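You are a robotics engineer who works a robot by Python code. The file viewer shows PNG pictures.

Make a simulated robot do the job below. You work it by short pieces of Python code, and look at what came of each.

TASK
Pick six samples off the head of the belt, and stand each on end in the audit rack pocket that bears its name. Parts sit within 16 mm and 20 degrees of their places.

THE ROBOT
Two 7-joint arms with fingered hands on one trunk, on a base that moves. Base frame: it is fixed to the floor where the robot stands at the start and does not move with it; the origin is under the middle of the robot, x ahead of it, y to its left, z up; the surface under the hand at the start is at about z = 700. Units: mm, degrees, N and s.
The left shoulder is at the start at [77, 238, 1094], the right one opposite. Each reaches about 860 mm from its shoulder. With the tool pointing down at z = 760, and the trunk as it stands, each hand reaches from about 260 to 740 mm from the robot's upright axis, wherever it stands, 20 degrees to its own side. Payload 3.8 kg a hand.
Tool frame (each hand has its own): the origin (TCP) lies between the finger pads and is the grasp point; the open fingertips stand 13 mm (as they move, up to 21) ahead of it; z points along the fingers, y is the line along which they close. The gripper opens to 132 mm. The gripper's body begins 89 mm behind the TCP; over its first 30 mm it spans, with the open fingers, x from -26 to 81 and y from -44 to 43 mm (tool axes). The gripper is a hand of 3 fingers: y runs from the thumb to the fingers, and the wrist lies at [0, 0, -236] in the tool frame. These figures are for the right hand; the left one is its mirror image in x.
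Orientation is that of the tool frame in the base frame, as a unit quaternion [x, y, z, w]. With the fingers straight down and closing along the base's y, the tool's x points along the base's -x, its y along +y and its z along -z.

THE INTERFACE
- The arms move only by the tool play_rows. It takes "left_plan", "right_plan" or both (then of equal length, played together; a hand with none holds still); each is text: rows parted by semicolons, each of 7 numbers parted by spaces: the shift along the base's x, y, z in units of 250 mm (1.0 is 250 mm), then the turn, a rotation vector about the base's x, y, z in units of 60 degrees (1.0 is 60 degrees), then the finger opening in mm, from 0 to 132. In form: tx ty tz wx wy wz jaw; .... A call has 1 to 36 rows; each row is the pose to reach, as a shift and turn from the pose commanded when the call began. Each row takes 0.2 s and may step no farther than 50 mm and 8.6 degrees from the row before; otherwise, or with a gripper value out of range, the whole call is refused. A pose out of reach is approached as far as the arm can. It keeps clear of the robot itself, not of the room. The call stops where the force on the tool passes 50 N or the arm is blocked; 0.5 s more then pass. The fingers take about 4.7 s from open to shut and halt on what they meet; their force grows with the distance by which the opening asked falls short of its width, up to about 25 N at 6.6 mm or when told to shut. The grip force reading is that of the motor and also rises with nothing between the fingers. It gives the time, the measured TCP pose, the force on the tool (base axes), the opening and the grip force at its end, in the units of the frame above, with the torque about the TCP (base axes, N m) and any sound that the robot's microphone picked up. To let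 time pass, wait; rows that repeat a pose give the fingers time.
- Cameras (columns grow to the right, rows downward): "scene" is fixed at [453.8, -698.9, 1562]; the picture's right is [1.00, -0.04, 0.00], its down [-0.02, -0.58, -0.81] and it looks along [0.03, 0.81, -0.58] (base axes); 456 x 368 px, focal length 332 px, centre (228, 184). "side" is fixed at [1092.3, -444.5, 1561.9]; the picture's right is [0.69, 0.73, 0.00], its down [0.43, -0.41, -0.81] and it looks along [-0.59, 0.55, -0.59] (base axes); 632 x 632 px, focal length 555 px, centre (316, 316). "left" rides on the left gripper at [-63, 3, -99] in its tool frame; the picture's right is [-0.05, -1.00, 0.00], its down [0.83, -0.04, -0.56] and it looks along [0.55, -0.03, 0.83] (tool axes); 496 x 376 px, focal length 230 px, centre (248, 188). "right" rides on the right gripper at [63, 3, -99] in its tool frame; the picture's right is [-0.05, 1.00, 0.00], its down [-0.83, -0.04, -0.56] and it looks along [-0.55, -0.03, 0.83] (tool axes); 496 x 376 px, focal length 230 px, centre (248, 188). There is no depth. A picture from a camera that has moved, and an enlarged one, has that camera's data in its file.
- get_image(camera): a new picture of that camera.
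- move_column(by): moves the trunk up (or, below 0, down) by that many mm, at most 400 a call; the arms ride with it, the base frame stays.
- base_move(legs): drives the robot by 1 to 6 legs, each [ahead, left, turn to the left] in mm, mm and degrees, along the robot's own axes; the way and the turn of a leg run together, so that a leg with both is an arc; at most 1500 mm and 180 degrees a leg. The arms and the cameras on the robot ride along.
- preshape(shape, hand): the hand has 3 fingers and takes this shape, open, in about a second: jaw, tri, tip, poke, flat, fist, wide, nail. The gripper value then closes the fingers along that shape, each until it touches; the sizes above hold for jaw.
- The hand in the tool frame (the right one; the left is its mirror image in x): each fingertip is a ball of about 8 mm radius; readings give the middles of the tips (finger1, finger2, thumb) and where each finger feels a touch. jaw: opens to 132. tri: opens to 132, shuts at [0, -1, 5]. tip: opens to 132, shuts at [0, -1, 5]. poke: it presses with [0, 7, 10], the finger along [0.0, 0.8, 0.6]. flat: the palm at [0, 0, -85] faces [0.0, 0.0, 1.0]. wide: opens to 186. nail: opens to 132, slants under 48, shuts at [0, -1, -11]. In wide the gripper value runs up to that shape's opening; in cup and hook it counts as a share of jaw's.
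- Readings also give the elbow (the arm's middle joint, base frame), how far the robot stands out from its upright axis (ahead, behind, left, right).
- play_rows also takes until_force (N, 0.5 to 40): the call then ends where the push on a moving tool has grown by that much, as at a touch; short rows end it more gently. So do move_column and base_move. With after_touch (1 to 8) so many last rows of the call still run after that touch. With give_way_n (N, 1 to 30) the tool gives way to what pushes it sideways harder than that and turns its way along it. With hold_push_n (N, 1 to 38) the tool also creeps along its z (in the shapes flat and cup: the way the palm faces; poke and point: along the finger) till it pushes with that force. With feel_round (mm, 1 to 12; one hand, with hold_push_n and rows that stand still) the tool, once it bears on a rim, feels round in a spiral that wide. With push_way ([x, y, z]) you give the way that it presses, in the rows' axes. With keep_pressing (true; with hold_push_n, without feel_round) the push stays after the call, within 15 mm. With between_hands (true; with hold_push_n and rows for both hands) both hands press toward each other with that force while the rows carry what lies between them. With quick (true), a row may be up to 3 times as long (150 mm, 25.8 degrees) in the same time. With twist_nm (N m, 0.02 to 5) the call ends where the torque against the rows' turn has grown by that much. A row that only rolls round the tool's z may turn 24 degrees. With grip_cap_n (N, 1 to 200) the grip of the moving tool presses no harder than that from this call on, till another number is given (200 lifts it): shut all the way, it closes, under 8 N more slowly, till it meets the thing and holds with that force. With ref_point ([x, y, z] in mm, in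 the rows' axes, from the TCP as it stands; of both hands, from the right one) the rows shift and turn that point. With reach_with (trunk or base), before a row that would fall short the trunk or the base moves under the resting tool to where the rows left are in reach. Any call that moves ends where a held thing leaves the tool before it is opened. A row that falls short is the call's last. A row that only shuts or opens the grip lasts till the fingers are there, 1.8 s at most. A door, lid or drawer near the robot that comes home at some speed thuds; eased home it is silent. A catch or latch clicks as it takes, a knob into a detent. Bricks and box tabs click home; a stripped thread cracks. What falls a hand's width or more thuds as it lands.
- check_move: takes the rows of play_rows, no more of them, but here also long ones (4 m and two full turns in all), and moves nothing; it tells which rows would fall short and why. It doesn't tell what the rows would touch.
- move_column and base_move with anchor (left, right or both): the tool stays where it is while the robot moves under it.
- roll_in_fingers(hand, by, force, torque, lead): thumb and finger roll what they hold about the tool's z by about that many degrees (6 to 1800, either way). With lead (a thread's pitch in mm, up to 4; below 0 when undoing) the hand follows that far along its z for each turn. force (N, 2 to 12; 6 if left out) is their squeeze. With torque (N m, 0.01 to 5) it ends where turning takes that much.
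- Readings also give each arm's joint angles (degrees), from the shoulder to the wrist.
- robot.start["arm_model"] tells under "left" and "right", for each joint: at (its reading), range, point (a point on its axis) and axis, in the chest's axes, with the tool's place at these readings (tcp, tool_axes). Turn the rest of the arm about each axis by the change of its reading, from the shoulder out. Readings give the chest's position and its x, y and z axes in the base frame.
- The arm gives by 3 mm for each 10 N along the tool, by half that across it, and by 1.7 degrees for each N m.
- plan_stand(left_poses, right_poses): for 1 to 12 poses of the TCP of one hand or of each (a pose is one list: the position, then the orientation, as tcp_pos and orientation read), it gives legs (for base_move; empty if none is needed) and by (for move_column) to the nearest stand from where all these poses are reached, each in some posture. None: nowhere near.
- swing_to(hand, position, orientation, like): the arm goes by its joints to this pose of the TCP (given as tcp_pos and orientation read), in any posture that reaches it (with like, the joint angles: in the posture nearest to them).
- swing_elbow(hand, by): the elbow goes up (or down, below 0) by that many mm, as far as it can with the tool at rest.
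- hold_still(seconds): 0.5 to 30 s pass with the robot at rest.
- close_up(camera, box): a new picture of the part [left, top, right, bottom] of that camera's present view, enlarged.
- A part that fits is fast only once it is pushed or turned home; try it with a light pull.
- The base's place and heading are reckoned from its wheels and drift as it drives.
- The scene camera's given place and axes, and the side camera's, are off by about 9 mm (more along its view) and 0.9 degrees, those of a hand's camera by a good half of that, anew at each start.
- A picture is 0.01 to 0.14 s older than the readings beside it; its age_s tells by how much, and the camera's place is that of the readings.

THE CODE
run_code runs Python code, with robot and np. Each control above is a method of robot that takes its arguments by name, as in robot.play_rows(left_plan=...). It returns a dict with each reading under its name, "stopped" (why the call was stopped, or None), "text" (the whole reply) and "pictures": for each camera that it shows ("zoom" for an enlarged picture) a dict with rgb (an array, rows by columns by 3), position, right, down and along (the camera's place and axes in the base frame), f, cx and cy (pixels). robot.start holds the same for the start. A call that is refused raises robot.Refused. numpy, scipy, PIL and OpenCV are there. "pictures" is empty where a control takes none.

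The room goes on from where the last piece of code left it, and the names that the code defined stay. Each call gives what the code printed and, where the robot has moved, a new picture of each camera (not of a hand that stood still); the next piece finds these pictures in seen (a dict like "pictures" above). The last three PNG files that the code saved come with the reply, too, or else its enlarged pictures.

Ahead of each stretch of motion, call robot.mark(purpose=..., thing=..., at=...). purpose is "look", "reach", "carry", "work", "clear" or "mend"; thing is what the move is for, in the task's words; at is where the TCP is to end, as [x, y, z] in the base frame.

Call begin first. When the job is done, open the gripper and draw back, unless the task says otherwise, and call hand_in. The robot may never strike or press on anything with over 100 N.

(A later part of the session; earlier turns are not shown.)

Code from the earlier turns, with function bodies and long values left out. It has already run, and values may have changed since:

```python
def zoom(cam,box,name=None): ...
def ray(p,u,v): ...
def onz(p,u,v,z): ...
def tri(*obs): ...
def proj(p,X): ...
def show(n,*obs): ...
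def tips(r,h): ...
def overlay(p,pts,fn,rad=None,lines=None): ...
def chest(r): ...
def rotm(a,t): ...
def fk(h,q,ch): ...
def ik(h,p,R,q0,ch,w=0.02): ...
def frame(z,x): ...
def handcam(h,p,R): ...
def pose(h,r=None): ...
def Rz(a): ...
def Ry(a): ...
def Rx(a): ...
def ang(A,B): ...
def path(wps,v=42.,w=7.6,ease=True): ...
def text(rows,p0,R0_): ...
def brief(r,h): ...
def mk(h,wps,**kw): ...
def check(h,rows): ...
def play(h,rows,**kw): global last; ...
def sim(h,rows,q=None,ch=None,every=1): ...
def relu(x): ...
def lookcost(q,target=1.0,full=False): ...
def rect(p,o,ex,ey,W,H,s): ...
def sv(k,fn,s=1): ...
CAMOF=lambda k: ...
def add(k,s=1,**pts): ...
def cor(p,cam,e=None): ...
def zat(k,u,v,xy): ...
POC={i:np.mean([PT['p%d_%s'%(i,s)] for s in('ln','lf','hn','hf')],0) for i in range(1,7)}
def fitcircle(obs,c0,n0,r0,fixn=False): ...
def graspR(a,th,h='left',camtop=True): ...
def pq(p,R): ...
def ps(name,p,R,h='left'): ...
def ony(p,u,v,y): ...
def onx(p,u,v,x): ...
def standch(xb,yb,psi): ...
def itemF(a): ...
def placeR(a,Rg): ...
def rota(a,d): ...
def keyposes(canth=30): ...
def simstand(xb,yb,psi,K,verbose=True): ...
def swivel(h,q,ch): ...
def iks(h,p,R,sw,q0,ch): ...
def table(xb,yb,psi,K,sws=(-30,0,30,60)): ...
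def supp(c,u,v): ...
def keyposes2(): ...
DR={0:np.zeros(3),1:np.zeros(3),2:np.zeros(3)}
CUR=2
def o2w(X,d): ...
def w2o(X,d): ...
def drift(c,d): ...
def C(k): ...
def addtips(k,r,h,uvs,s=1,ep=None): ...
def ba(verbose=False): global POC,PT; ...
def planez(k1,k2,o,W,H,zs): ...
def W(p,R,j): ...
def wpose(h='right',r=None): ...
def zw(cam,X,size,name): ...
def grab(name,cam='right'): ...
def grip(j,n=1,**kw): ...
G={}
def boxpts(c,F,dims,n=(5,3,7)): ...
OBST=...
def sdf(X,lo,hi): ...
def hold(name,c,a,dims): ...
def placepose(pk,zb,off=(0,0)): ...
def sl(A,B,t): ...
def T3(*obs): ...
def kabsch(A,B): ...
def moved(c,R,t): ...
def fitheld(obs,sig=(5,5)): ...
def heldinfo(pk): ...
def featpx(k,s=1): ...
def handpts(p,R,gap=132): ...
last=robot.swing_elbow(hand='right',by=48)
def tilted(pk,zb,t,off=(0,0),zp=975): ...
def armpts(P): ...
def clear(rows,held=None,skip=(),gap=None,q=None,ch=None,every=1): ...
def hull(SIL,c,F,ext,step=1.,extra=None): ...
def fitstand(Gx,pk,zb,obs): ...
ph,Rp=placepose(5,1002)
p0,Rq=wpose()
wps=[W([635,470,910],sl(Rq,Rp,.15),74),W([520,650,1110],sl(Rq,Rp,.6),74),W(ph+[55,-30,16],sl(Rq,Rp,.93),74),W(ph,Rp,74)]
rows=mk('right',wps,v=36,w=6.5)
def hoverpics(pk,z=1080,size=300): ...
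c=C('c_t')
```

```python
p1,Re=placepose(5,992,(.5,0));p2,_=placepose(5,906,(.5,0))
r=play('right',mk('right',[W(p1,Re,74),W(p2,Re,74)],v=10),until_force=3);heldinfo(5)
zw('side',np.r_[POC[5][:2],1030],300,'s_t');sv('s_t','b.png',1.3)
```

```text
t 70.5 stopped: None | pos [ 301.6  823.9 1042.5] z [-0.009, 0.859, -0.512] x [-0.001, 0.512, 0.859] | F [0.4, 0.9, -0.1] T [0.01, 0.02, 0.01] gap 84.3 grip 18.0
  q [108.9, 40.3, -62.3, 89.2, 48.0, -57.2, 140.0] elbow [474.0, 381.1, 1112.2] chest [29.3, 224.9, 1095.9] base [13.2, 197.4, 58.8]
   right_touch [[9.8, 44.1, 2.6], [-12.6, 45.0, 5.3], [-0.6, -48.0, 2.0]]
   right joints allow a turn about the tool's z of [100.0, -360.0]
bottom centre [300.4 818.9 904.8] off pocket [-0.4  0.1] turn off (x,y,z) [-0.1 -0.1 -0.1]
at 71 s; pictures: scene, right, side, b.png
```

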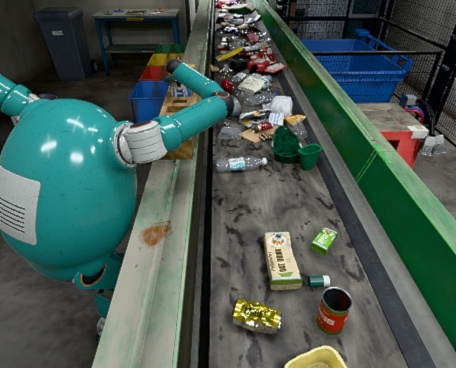

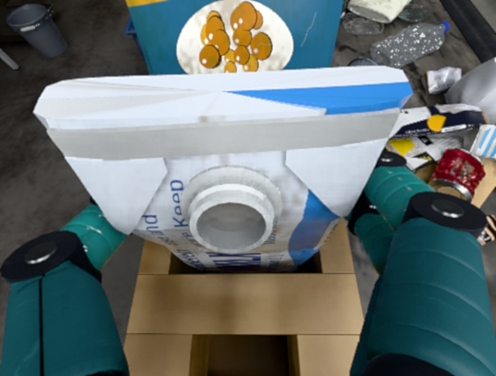

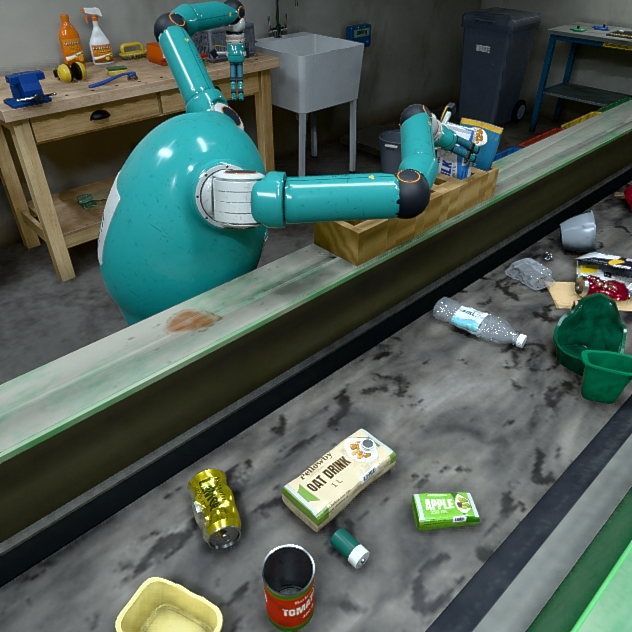

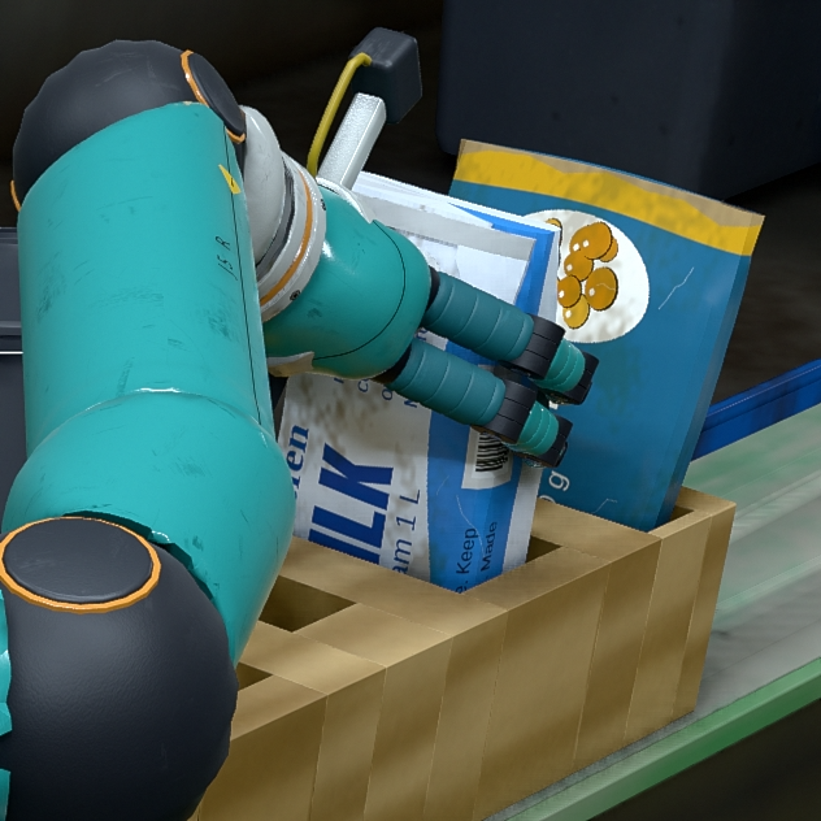

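```python
GM=dict(G);OBST['milkS']=([250,783,900],[352,855,1108])
aa=(PT['app_c']+PT['app_d'])/2-(PT['app_a']+PT['app_b'])/2;print([PT[k] for k in PT if k.startswith('app')],aa);aa=aa[:2]/np.linalg.norm(aa[:2])
Fa=itemF(aa);ca=np.mean([PT[k] for k in('app_a','app_b','app_c','app_d')],0);ca[2]=0
SA={'s_app':(1.5,[(113,302),(130,296),(290,286),(400,288),(570,278),(640,276),(722,286),(765,400),(820,535),(820,570),(807,613),(700,629),(600,636),(450,655),(300,673),(205,688),(168,688),(158,660),(98,400),(102,350)]),
'c_app':(2,[(457,122),(490,127),(620,178),(712,221),(723,237),(716,272),(640,385),(560,520),(500,635),(478,660),(455,658),(330,598),(215,532),(198,500),(208,450),(222,412),(290,318),(370,220),(420,160)]),
'r_app':(2,[(362,124),(380,127),(520,210),(690,305),(770,365),(803,392),(823,440),(818,462),(740,535),(620,618),(595,613),(520,582),(400,515),(310,467),(170,400),(152,300),(162,270),(250,195),(340,130)])}
Ha=hull(SA,ca,Fa,[(-45,45),(699,740),(-65,65)])
for a in range(-50,51,10):
    S=Ha[abs(Ha[:,2]-a)<.6]
    if len(S): print(a,[(z,int(S[S[:,1]==z,0].min()),int(S[S[:,1]==z,0].max())) for z in(704,710,716,722,728) if (S[:,1]==z).any()])
print(Ha.min(0),Ha.max(0))
sh=o2w(fk('right',last['right_joint angles'],chest(last))[2][1],DR[2]);print('shoulder',sh)
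for off in(26,32):
  for th in(8,12,16):
    for phi in(0,-4,-8,-12):
        R=rota(aa,phi)@graspR(aa,th,'right');p=ca+Fa@[0,716,off];q,e=iks('right',w2o(p,DR[2]),R,20,np.array([70,75,-70,30,90,-80,66.]),chest(last))
        print(off,th,phi,round(np.linalg.norm(p-236.4*R[:,2]-sh)),np.round(q),round(e,1))
```

```text
[array([777.2,  90.5, 733.3]), array([816.1,  59.4, 731.3]), array([840.6, 169.4, 725.6]), array([879. , 138.4, 728.2]), array([795.8,  72.9, 715.6]), array([843.3, 133.7, 730. ])] [63.2 78.9 -5.4]
-50 [(704, -28, 26), (710, -29, 28), (716, -30, 28), (722, -30, 28), (728, -27, 27)]
-40 [(704, -27, 26), (710, -29, 30), (716, -30, 31), (722, -30, 29), (728, -27, 28)]
-30 [(704, -27, 26), (710, -28, 30), (716, -29, 31), (722, -30, 30), (728, -26, 28)]
-20 [(704, -26, 26), (710, -27, 29), (716, -28, 31), (722, -30, 30), (728, -26, 28)]
-10 [(704, -26, 26), (710, -27, 30), (716, -28, 31), (722, -29, 29), (728, -26, 27)]
0 [(704, -25, 26), (710, -27, 30), (716, -28, 31), (722, -29, 29), (728, -26, 27)]
10 [(704, -25, 26), (710, -26, 30), (716, -27, 31), (722, -29, 29), (728, -27, 26)]
20 [(704, -24, 26), (710, -26, 30), (716, -27, 30), (722, -29, 28), (728, -27, 26)]
30 [(704, -25, 25), (710, -26, 28), (716, -27, 30), (722, -29, 28), (728, -27, 26)]
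40 [(704, -24, 24), (710, -26, 27), (716, -27, 29), (722, -29, 27), (728, -27, 25)]
50 [(704, -24, 23), (710, -26, 26), (716, -28, 27), (722, -28, 26), (728, -25, 18)]
[-31. 699. -61.] [ 32. 739.  63.]
shoulder [ 257.8  142.4 1103. ]
26 8 0 626 [ 64.  73. -58.  11. 102. -81.  48.] 0.3
26 8 -4 615 [ 55.  81. -51.  32.  98. -77.  61.] 0.0
26 8 -8 603 [ 51.  83. -47.  41.  93. -74.  69.] 0.0
26 8 -12 593 [ 47.  85. -45.  48.  88. -73.  75.] 0.0
26 12 0 637 [ 66.  73. -59.  11.  98. -83.  49.] 9.1
26 12 -4 626 [ 67.  72. -61.  12.  97. -81.  52.] 0.1
26 12 -8 615 [ 59.  79. -55.  32.  92. -78.  65.] 0.0
26 12 -12 605 [ 55.  82. -52.  40.  88. -77.  73.] 0.0
26 16 0 649 [ 67.  72. -60.  11.  96. -85.  50.] 18.1
26 16 -4 638 [ 68.  71. -61.  11.  93. -84.  53.] 9.4
26 16 -8 627 [ 69.  70. -62.  11.  91. -82.  55.] 1.1
26 16 -12 617 [ 63.  77. -59.  30.  87. -80.  68.] 0.0
32 8 0 630 [ 65.  73. -58.  11. 101. -81.  48.] 3.4
32 8 -4 618 [ 58.  79. -54.  28.  98. -77.  59.] 0.0
32 8 -8 607 [ 54.  82. -50.  39.  93. -75.  68.] 0.0
32 8 -12 597 [ 50.  84. -47.  46.  88. -73.  74.] 0.0
32 12 0 641 [ 66.  72. -59.  11.  98. -83.  50.] 12.2
32 12 -4 630 [ 67.  71. -60.  11.  96. -81.  52.] 3.2
32 12 -8 619 [ 62.  77. -58.  28.  93. -79.  63.] 0.0
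32 12 -12 609 [ 58.  80. -54.  37.  88. -77.  71.] 0.0
32 16 0 653 [ 68.  72. -60.  11.  96. -85.  51.] 21.2
32 16 -4 642 [ 68.  71. -61.  11.  93. -83.  53.] 12.6
32 16 -8 631 [ 69.  70. -62.  11.  90. -82.  56.] 4.4
32 16 -12 621 [ 66.  74. -61.  24.  88. -80.  65.] 0.0
at 71 s; pictures: none, as the robot has not moved
```

```python
p0,Rq=wpose()
Rg=rota(aa,-7.5)@graspR(aa,11.5,'right');pg=ca+Fa@[1.0,717,30];print(pg)
back=W(p0+[0,-62,38],Rq,118)
wps=[W(p0+[50,-130,50],sl(Rq,Rg,.08),116),W([600,430,1000],sl(Rq,Rg,.55),100),W(pg+[-22,22,105],Rg,84),W(pg+[-3,3,42],Rg,82)]
rows=mk('right',[back]+wps,v=45,w=8);check('right',rows+[W(pg,Rg,82)]);clear(rows+[W(pg,Rg,82)])
```

```text
[846.2 138.5 717. ]
25 rows: every row is in reach
right fingertips at the last pose, as now bent (base frame): [[889.0, 115.0, 716.0], [875.0, 96.0, 721.0], [802.0, 170.0, 706.0]]
0 [ 303.  806. 1056.] [109.  43. -61.  93.  49. -59. 141.] e0 elbz 1115  hand -9 milkS; arm 106 rack;
1 [ 303.  768. 1078.] [110.  48. -59. 102.  51. -64. 144.] e0 elbz 1128  hand 8 milkS; arm 124 rack;
2 [ 319.  729. 1088.] [110.  54. -57. 109.  56. -68. 145.] e0 elbz 1140  hand 40 milkS; arm 143 rack;
3 [ 350.  697. 1092.] [109.  60. -55. 112.  62. -69. 144.] e0 elbz 1147  hand 70 milkS; arm 158 ledge;
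4 [ 378.  664. 1091.] [109.  66. -53. 115.  69. -72. 142.] e0 elbz 1154  hand 95 rack; arm 157 ledge;
5 [ 407.  631. 1085.] [107.  72. -52. 117.  75. -73. 140.] e0 elbz 1159  hand 90 rack; arm 157 ledge;
6 [ 437.  599. 1076.] [106.  78. -51. 118.  81. -74. 138.] e0 elbz 1163  hand 82 rack; arm 156 ledge;
7 [ 467.  569. 1065.] [103.  84. -50. 118.  86. -75. 135.] e0 elbz 1166  hand 77 rack; arm 156 ledge;
8 [ 497.  539. 1052.] [101.  89. -50. 117.  90. -75. 131.] e0 elbz 1169  hand 83 rack; arm 155 ledge;
9 [ 526.  509. 1038.] [ 98.  94. -51. 116.  94. -75. 127.] e0 elbz 1173  hand 99 rack; arm 154 ledge;
10 [ 555.  479. 1024.] [ 96.  99. -52. 114.  97. -76. 122.] e0 elbz 1177  hand 118 rack; arm 153 ledge;
11 [ 584.  448. 1009.] [ 94. 102. -53. 112. 100. -76. 118.] e0 elbz 1181  hand 141 rack; arm 152 ledge;
12 [611. 417. 994.] [ 92. 105. -55. 109. 102. -77. 113.] e0 elbz 1185  hand 165 rack; arm 152 ledge;
13 [638. 385. 980.] [ 89. 108. -57. 106. 104. -78. 108.] e0 elbz 1189  hand 189 rack; arm 151 ledge;
14 [665. 353. 965.] [ 87. 110. -59. 102. 105. -78. 103.] e0 elbz 1192  hand 215 rack; arm 150 ledge;
15 [691. 321. 950.] [ 85. 112. -62.  98. 106. -79.  99.] e0 elbz 1193  hand 229 green; arm 150 ledge;
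16 [717. 289. 933.] [ 83. 112. -64.  93. 106. -79.  94.] e0 elbz 1192  hand 201 apple; arm 149 ledge;
17 [742. 258. 915.] [ 81. 111. -67.  87. 106. -80.  90.] e0 elbz 1187  hand 175 apple; arm 149 ledge;
18 [767. 227. 894.] [ 79. 109. -69.  80. 106. -80.  86.] e0 elbz 1179  hand 151 apple; arm 148 ledge;
19 [791. 199. 870.] [ 77. 106. -71.  72. 105. -81.  82.] e0 elbz 1165  hand 126 apple; arm 148 ledge;
20 [812. 173. 842.] [ 75. 100. -73.  62. 104. -82.  78.] e0 elbz 1143  hand 92 apple; arm 147 ledge;
21 [831. 154. 807.] [ 73.  94. -74.  51. 103. -81.  73.] e0 elbz 1115  hand 53 apple; arm 146 ledge;
22 [839. 145. 776.] [ 70.  90. -75.  44. 105. -78.  70.] e0 elbz 1093  hand 22 apple; arm 146 ledge;
23 [843. 141. 759.] [ 69.  87. -75.  40. 105. -77.  68.] e0 elbz 1079  hand 5 apple; arm 141 ledge;
24 [846. 138. 717.] [ 66.  80. -75.  30. 107. -75.  63.] e0 elbz 1044  hand -13 apple; arm 125 ledge;
at 71 s; pictures: scene, side
```

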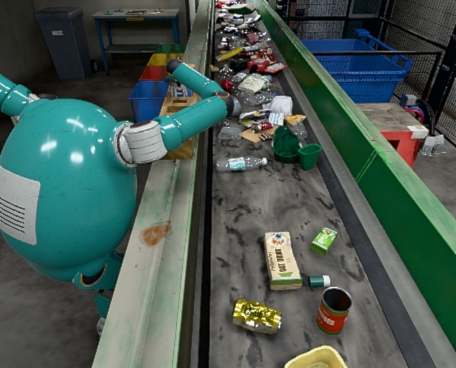

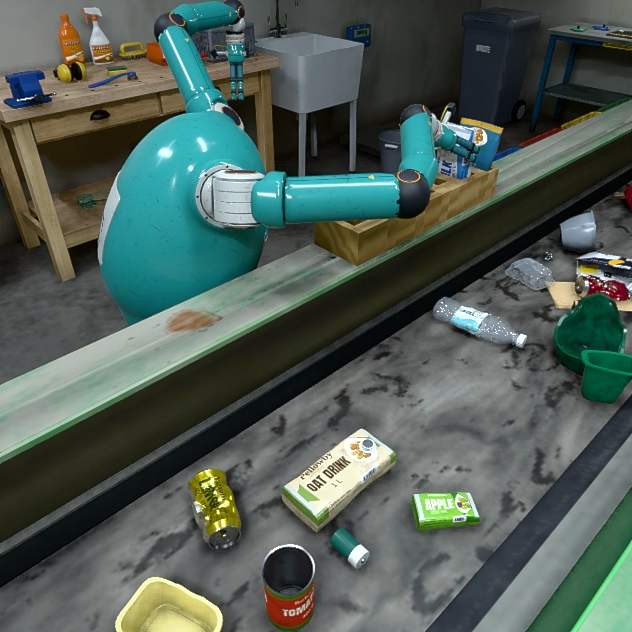

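```python
print('far skirt',onz(C('r_app'),500/2,657/2,701),onz(C('c_app'),850/2,130/2,701),onz(C('r13'),500/2,440/2,701))
robot.mark(purpose='clear',thing='milk carton',at=[float(x) for x in back[0]])
r=grip(118)
zw('side',np.r_[POC[5][:2],1030],300,'s_t');sv('s_t','b.png',1.1)
```

```text
far skirt [929.2 128.4 701. ] [928.4 190.1 701. ] [929.5 361.2 701. ]
t 71.9 stopped: None | pos [ 301.6  823.9 1042.9] z [-0.009, 0.859, -0.512] x [-0.001, 0.512, 0.859] | F [0.7, 0.1, 0.6] T [0.02, 0.05, -0.01] gap 116.6 grip 0.0
  q [108.9, 40.3, -62.2, 89.2, 48.0, -57.2, 140.0] elbow [474.0, 381.1, 1112.2] chest [29.3, 224.8, 1095.9] base [13.2, 197.4, 58.8]
   left_mean force [0.02, 0.13, 0.27]
   right_mean force [0.12, 0.02, -0.24]
   right joints allow a turn about the tool's z of [100.0, -360.0]
at 72 s; pictures: scene, right, side, b.png
```

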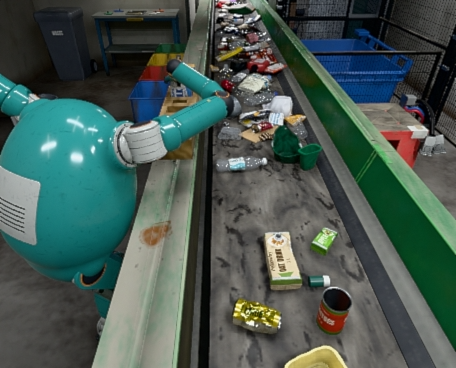

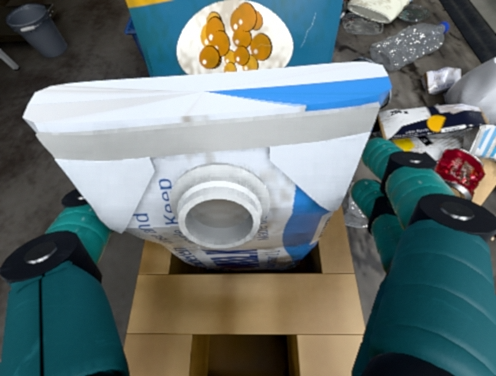

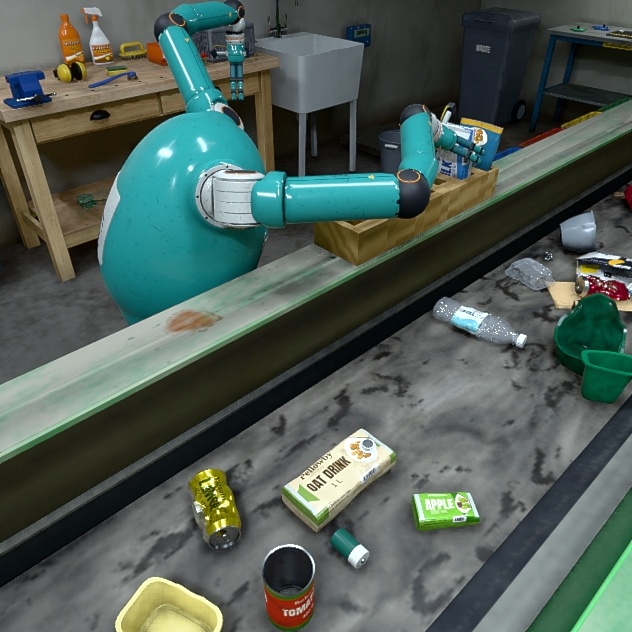

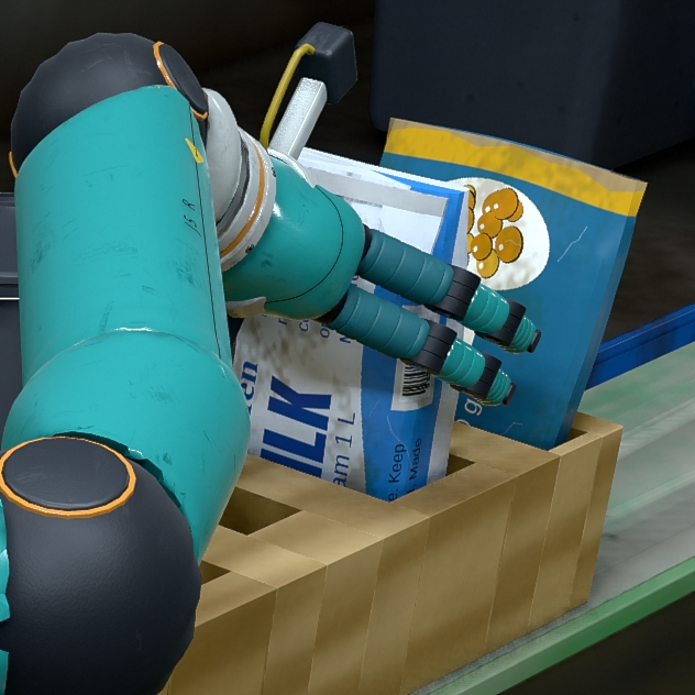

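```python
OBST['farskirt']=([929,-2000,0],[1100,3000,770])
pg=ca+Fa@[1.0,718.5,30]
r=play('right',mk('right',[back],v=30))
robot.mark(purpose='reach',thing='apple juice carton',at=[float(x) for x in w2o(pg,DR[CUR])])
wps=[W(p0+[50,-130,50],sl(Rq,Rg,.08),116),W([600,430,1000],sl(Rq,Rg,.55),96),W(pg+[-22,22,105],Rg,78),W(pg+[-2,2,36],Rg,78)]
r=play('right',mk('right',wps,v=45,w=8));print(wpose()[0],pg)
c=grab('r17');sv('r17','a.png',2);print({k:np.round(2*proj(c,PT[k])).tolist() for k in PT if k.startswith('app')})
c=zw('side',pg+[0,0,25],200,'s_t');overlay(c,[o2w(t,DR[CUR]) for t in tips(last,'right')],'b.png',8)
zw('side',np.r_[POC[5][:2],1030]+[0,30,0],280,'s_p5');sv('s_p5','c.png',1.5);zw('scene',np.r_[POC[5][:2],1030],280,'c_p5');
```

```text
t 73.3 stopped: None | pos [ 301.9  761.2 1079.9] z [-0.009, 0.859, -0.512] x [-0.001, 0.512, 0.859] | F [-0.4, -0.5, -0.9] T [0.0, 0.03, -0.01] gap 116.7 grip 0.1
  q [109.4, 48.7, -59.2, 104.2, 50.7, -64.5, 144.8] elbow [502.3, 348.3, 1130.5] chest [30.1, 224.5, 1097.4] base [13.2, 197.4, 58.8]
   right joints allow a turn about the tool's z of [100.0, -360.0]
t 78.5 stopped: None | pos [843.1 141.5 755.1] z [-0.029, -0.234, -0.972] x [0.628, 0.752, -0.2] | F [0.0, 0.0, 0.8] T [-0.01, 0.01, 0.04] gap 77.5 grip 0.1
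  q [67.8, 85.7, -72.9, 37.2, 104.5, -77.8, 65.7] elbow [578.1, 106.4, 1069.8] chest [30.1, 224.6, 1097.0] base [13.1, 197.3, 58.8]
   right joints allow a turn about the tool's z of [100.0, -240.0]
[846.5 142.2 755.1] [846.2 138.5 718.5]
{'app_a': [441.0, 485.0], 'app_b': [558.0, 465.0], 'app_c': [394.0, 259.0], 'app_d': [575.0, 246.0], 'app_e': [497.0, 446.0], 'app_s': [491.0, 334.0]}
at 78 s; pictures: scene, right, side, a.png, b.png, c.png
```

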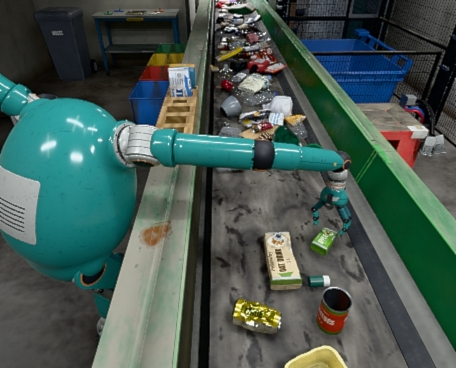

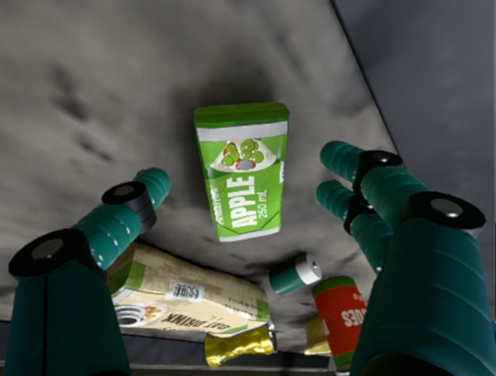

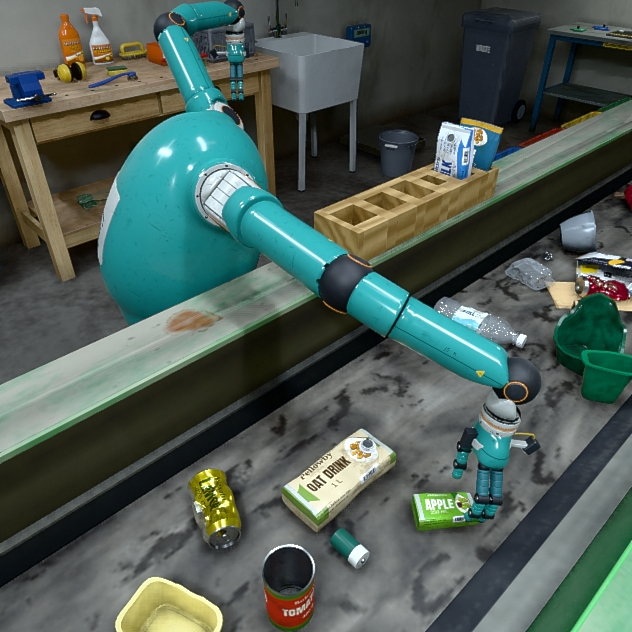

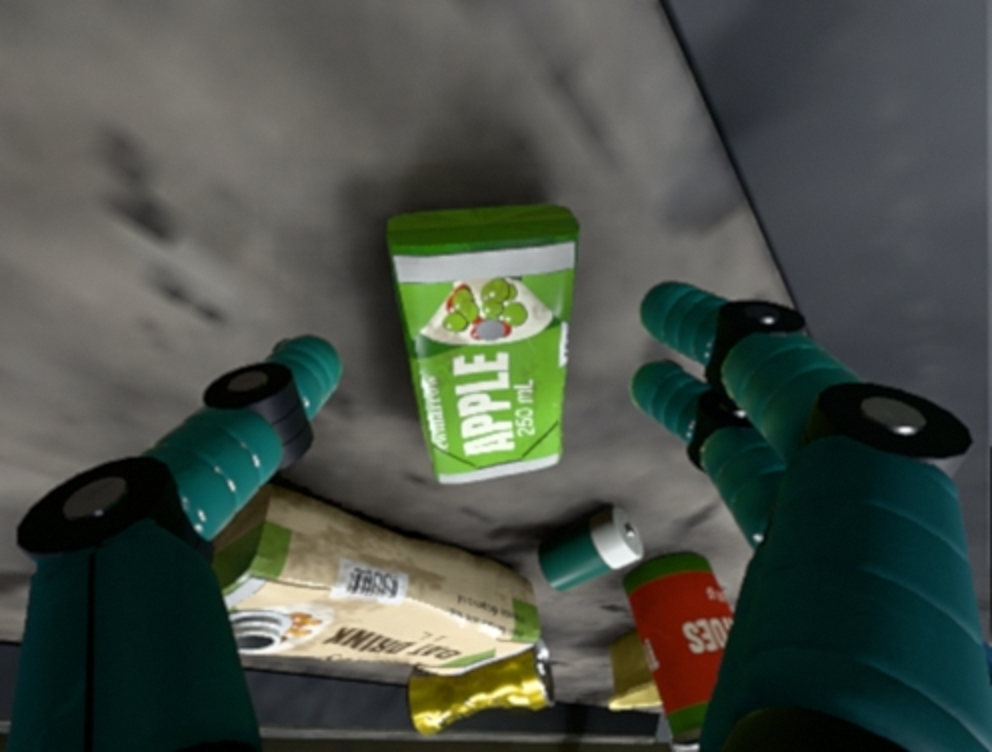

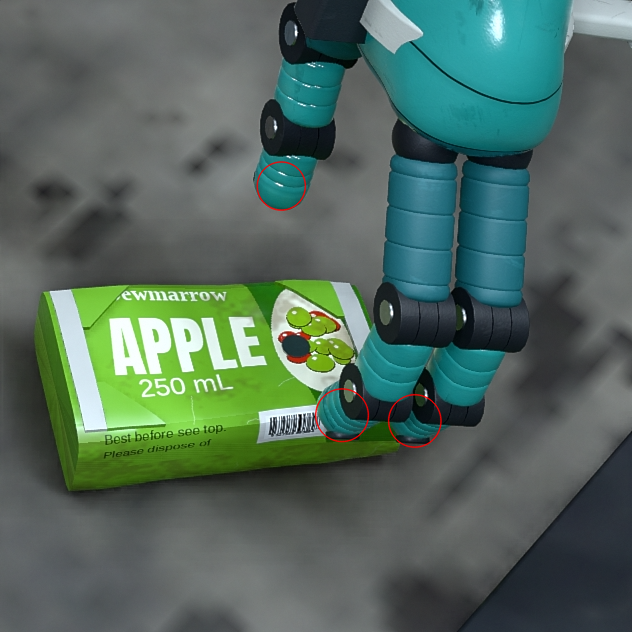

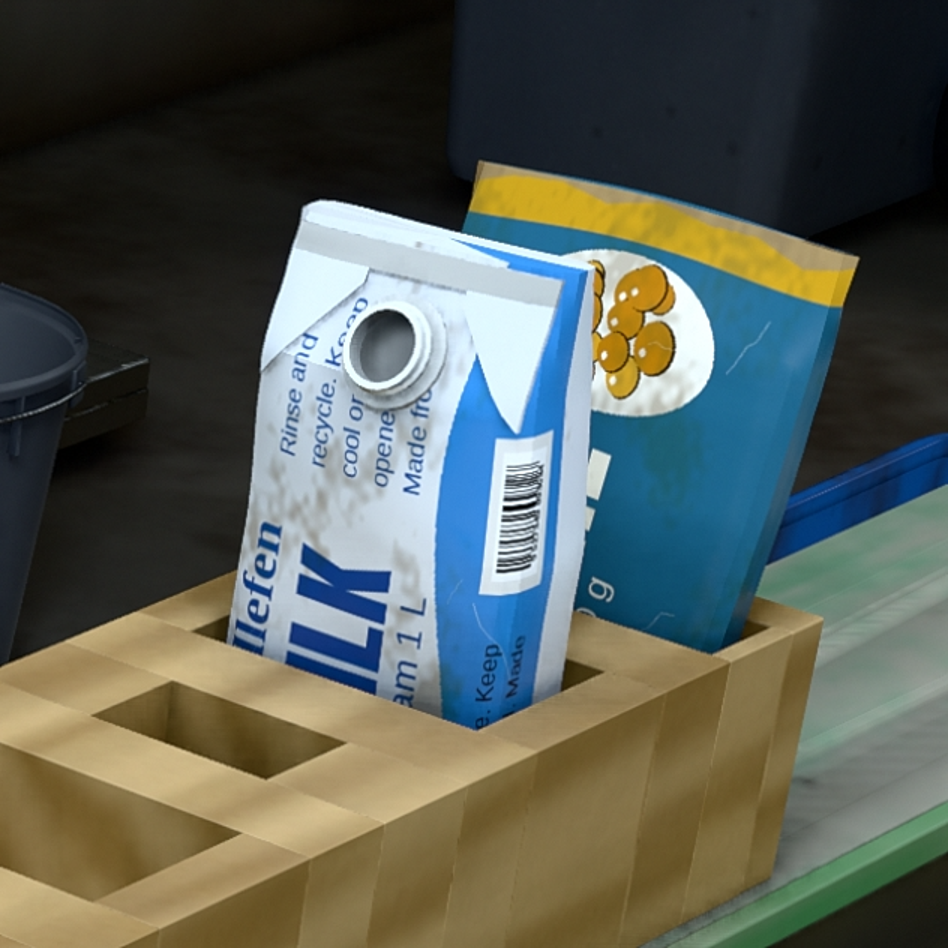

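```python
r=play('right',mk('right',[W(pg+[0,0,18],Rg,75),W(pg,Rg,75)],v=10),until_force=3);print(wpose()[0],[o2w(t,DR[CUR]) for t in tips(last,'right')])
grab('r18');hold('apple',ca+Fa@[0.5,716.2,0],aa,[57,33,105]);p_,R_=wpose();G['feat']={k:R_.T@(PT[k]-p_) for k in PT if k.startswith('app')}
r=grip(36,grip_cap_n=16);print(r['right_fingertips'])
grab('r19');sv('r18','a.png',2);sv('r19','b.png',2);featpx('r19',2)
zw('side',pg+[-10,-15,15],180,'s_t');sv('s_t','c.png',1.3);featpx('s_t',1.3)
```

```text
t 80.8 stopped: stopped in row 5 (right hand): the force on the tool changed by as much as was asked; the commanded pose now lies on the row's line, as far along as the tool got | pos [841.2 137.3 721.3] z [-0.021, -0.24, -0.97] x [0.636, 0.746, -0.198] | F [1.0, 0.4, 1.3] T [-0.01, 0.05, -0.01] gap 74.1 grip 0.1
  q [64.8, 82.0, -72.3, 34.2, 104.5, -74.7, 65.8] elbow [577.1, 116.8, 1049.3] chest [30.1, 224.6, 1097.0] base [13.2, 197.3, 58.8]
   right_touch [None, None, [5.4, -51.5, 12.9]]
   right joints allow a turn about the tool's z of [100.0, -230.0]
   stopped in row 5 (right hand) the force on the tool changed by as much as was asked; the commanded pose now lies on the row's line, as far along as the tool got
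[844.6 138.  721.3] [array([886.6, 117.2, 719.4]), array([871.9,  99.4, 724.4]), array([809.4, 166. , 710.8])]
t 81.9 stopped: None | pos [841.3 137.2 721.2] z [-0.02, -0.242, -0.97] x [0.636, 0.745, -0.199] | F [0.4, -0.2, -0.8] T [-0.04, -0.05, 0.05] gap 49.4 grip 15.9
  q [64.8, 82.0, -72.4, 34.3, 104.5, -74.6, 65.9] elbow [577.1, 116.8, 1049.3] chest [30.1, 224.5, 1097.0] base [13.2, 197.3, 58.8]
   left_mean force [0.21, -0.08, 0.16]
   right_mean force [0.03, 0.15, 0.11]
   right_touch [[11.4, 27.2, 4.0], [-11.7, 27.9, 4.7], [-0.1, -27.2, 4.1]]
   right joints allow a turn about the tool's z of [100.0, -230.0]
[[12.6, 31.5, 5.0], [-12.3, 33.2, 4.8], [-0.4, -32.1, 3.8]]
r19 {'app_a': (447, 563), 'app_b': (582, 535), 'app_c': (387, 329), 'app_d': (616, 307), 'app_e': (510, 510), 'app_s': (508, 409)}
s_t {'app_a': (104, 336), 'app_b': (157, 540), 'app_c': (543, 325), 'app_d': (615, 512), 'app_e': (113, 485), 'app_s': (465, 416)}
at 82 s; pictures: scene, right, side, a.png, b.png, c.png
```

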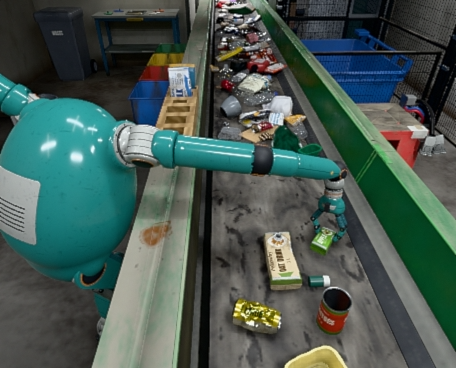

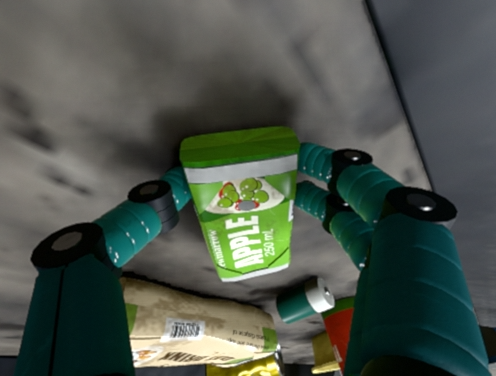

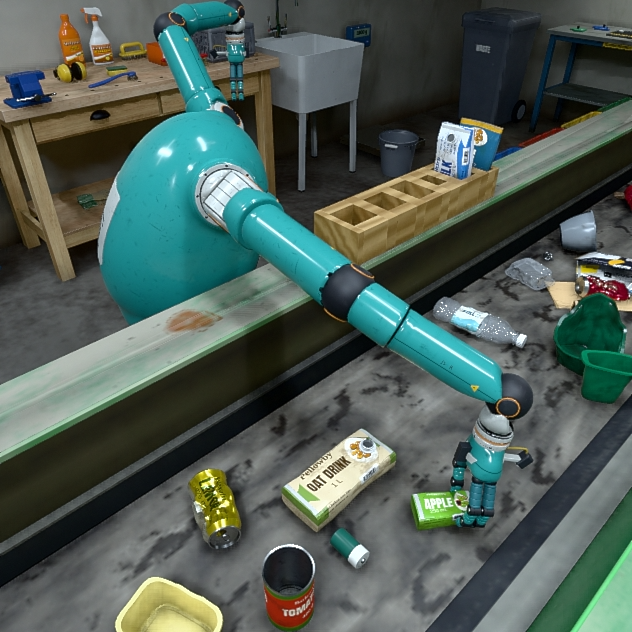

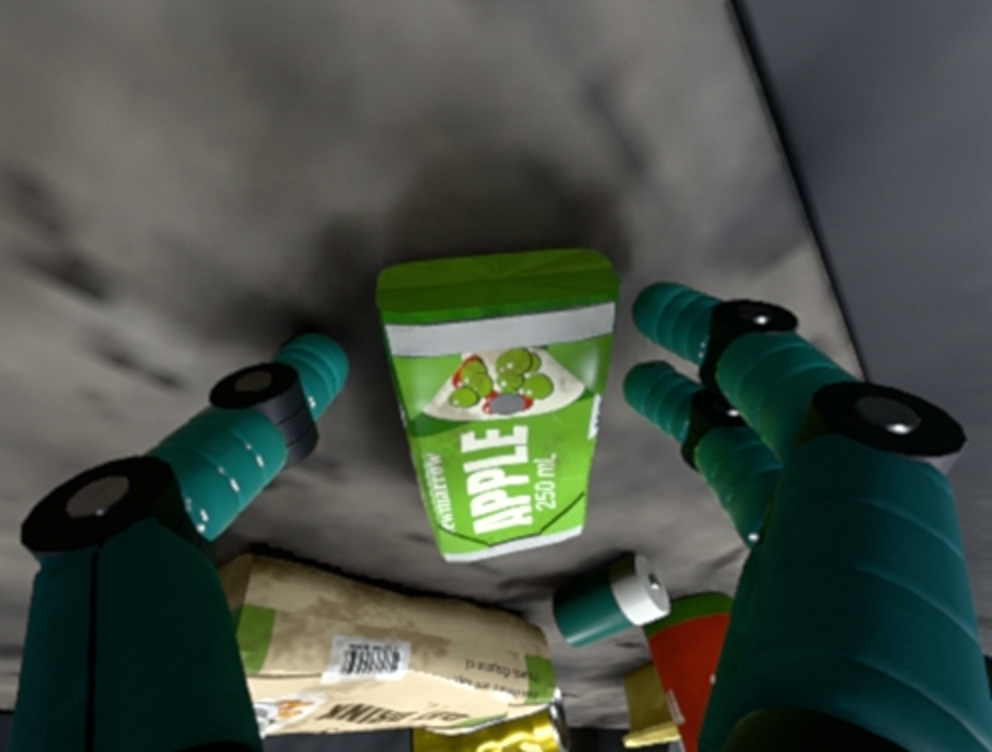

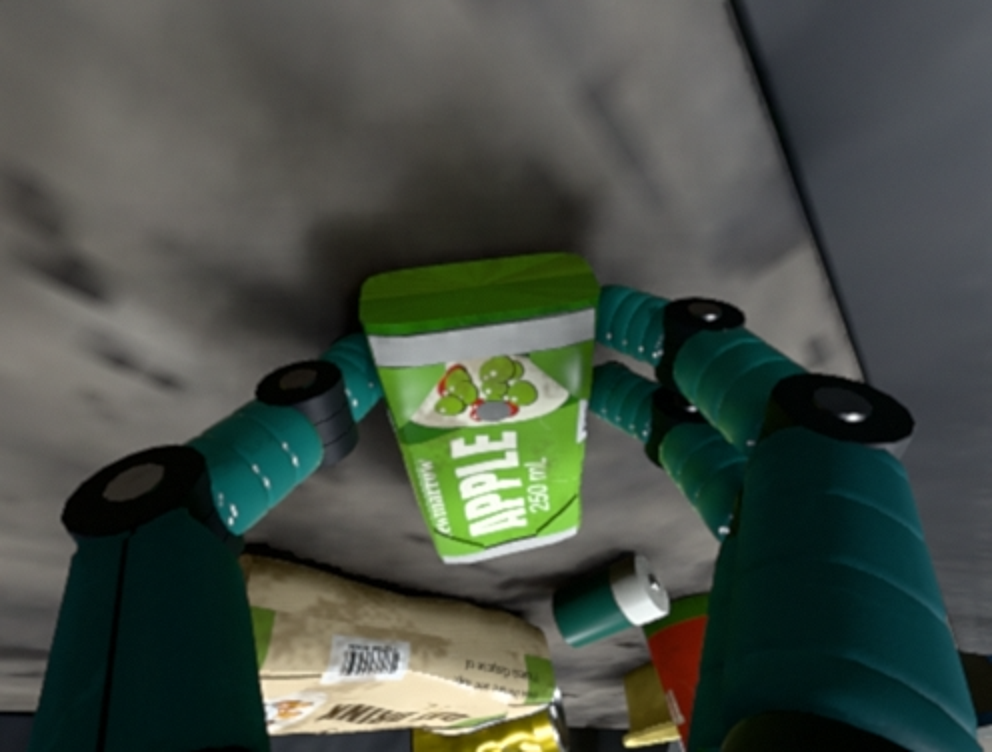

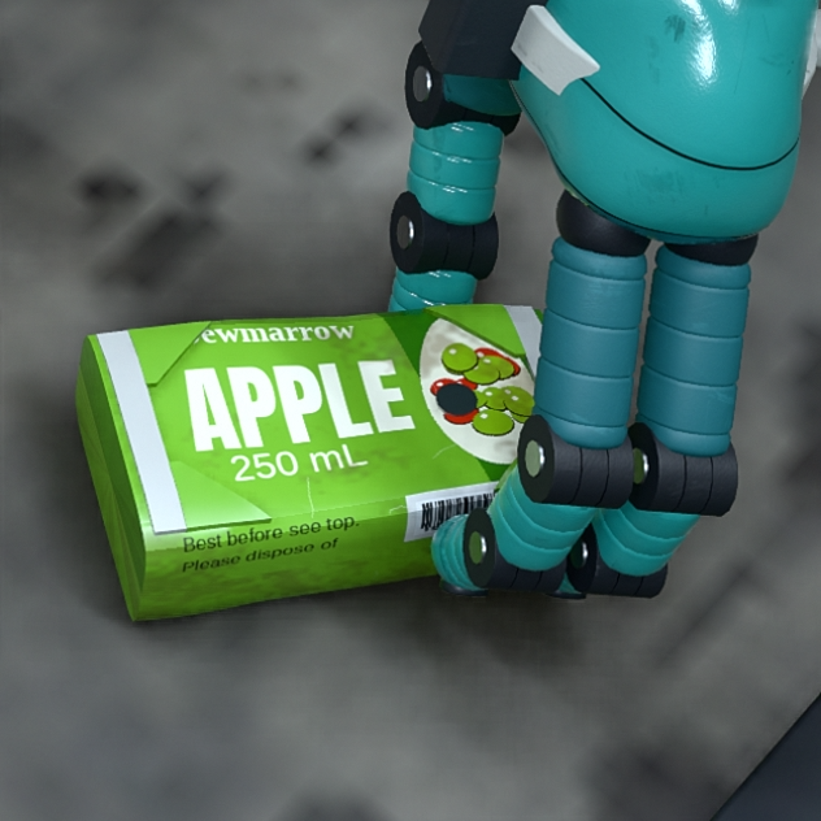

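```python
fitheld([('s_t',1.3,dict(app_a=(95,335),app_b=(156,533),app_c=(532,307),app_s=(457,398))),('r19',2,dict(app_a=(446,564),app_b=(578,534),app_c=(368,336),app_d=(593,308),app_s=(492,411)))])
pe,Re=placepose(4,930);print(pe,np.round(Re,3).tolist())
robot.mark(purpose='carry',thing='apple juice carton',at=[float(x) for x in w2o(pe,DR[CUR])])
p0,Rq=wpose()
r=play('right',mk('right',[W(p0+[-6,0,50],Rq,36)],v=14));print(r['right_fingertips'])
grab('r20');sv('r20','b.png',2)
zw('side',pg+[-10,-15,55],180,'s_t');sv('s_t','c.png',1.3);featpx('s_t',1.3)
```

```text
in-hand change [-0.62, -3.91, -0.46, -0.7, 0.54, -1.92] res [0.5 0.6 0.4 0.6 0.7 0.3 0.6 0.3 0.2]
[ 302.   727.6 1011.5] [[0.065, 0.989, 0.132], [0.202, -0.142, 0.969], [0.977, -0.036, -0.209]]
t 83.4 stopped: None | pos [835.2 135.4 769.6] z [-0.02, -0.242, -0.97] x [0.638, 0.744, -0.199] | F [-0.6, 0.3, 1.2] T [0.03, -0.02, 0.01] gap 49.4 grip 15.9
  q [66.0, 90.4, -70.9, 45.6, 103.3, -77.7, 70.5] elbow [575.6, 87.9, 1091.3] chest [30.2, 224.5, 1097.0] base [13.2, 197.3, 58.8]
   right_touch [[11.0, 25.9, 4.3], [-11.4, 27.1, 4.2], [0.2, -27.1, 3.6]]
   right joints allow a turn about the tool's z of [100.0, -240.0]
[[12.6, 31.5, 5.0], [-12.3, 33.2, 4.8], [-0.4, -32.1, 3.8]]
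s_t {'app_a': (75, 301), 'app_b': (135, 497), 'app_c': (508, 279), 'app_d': (587, 456), 'app_e': (88, 448), 'app_s': (435, 367)}
at 83 s; pictures: scene, right, side, b.png, c.png
```

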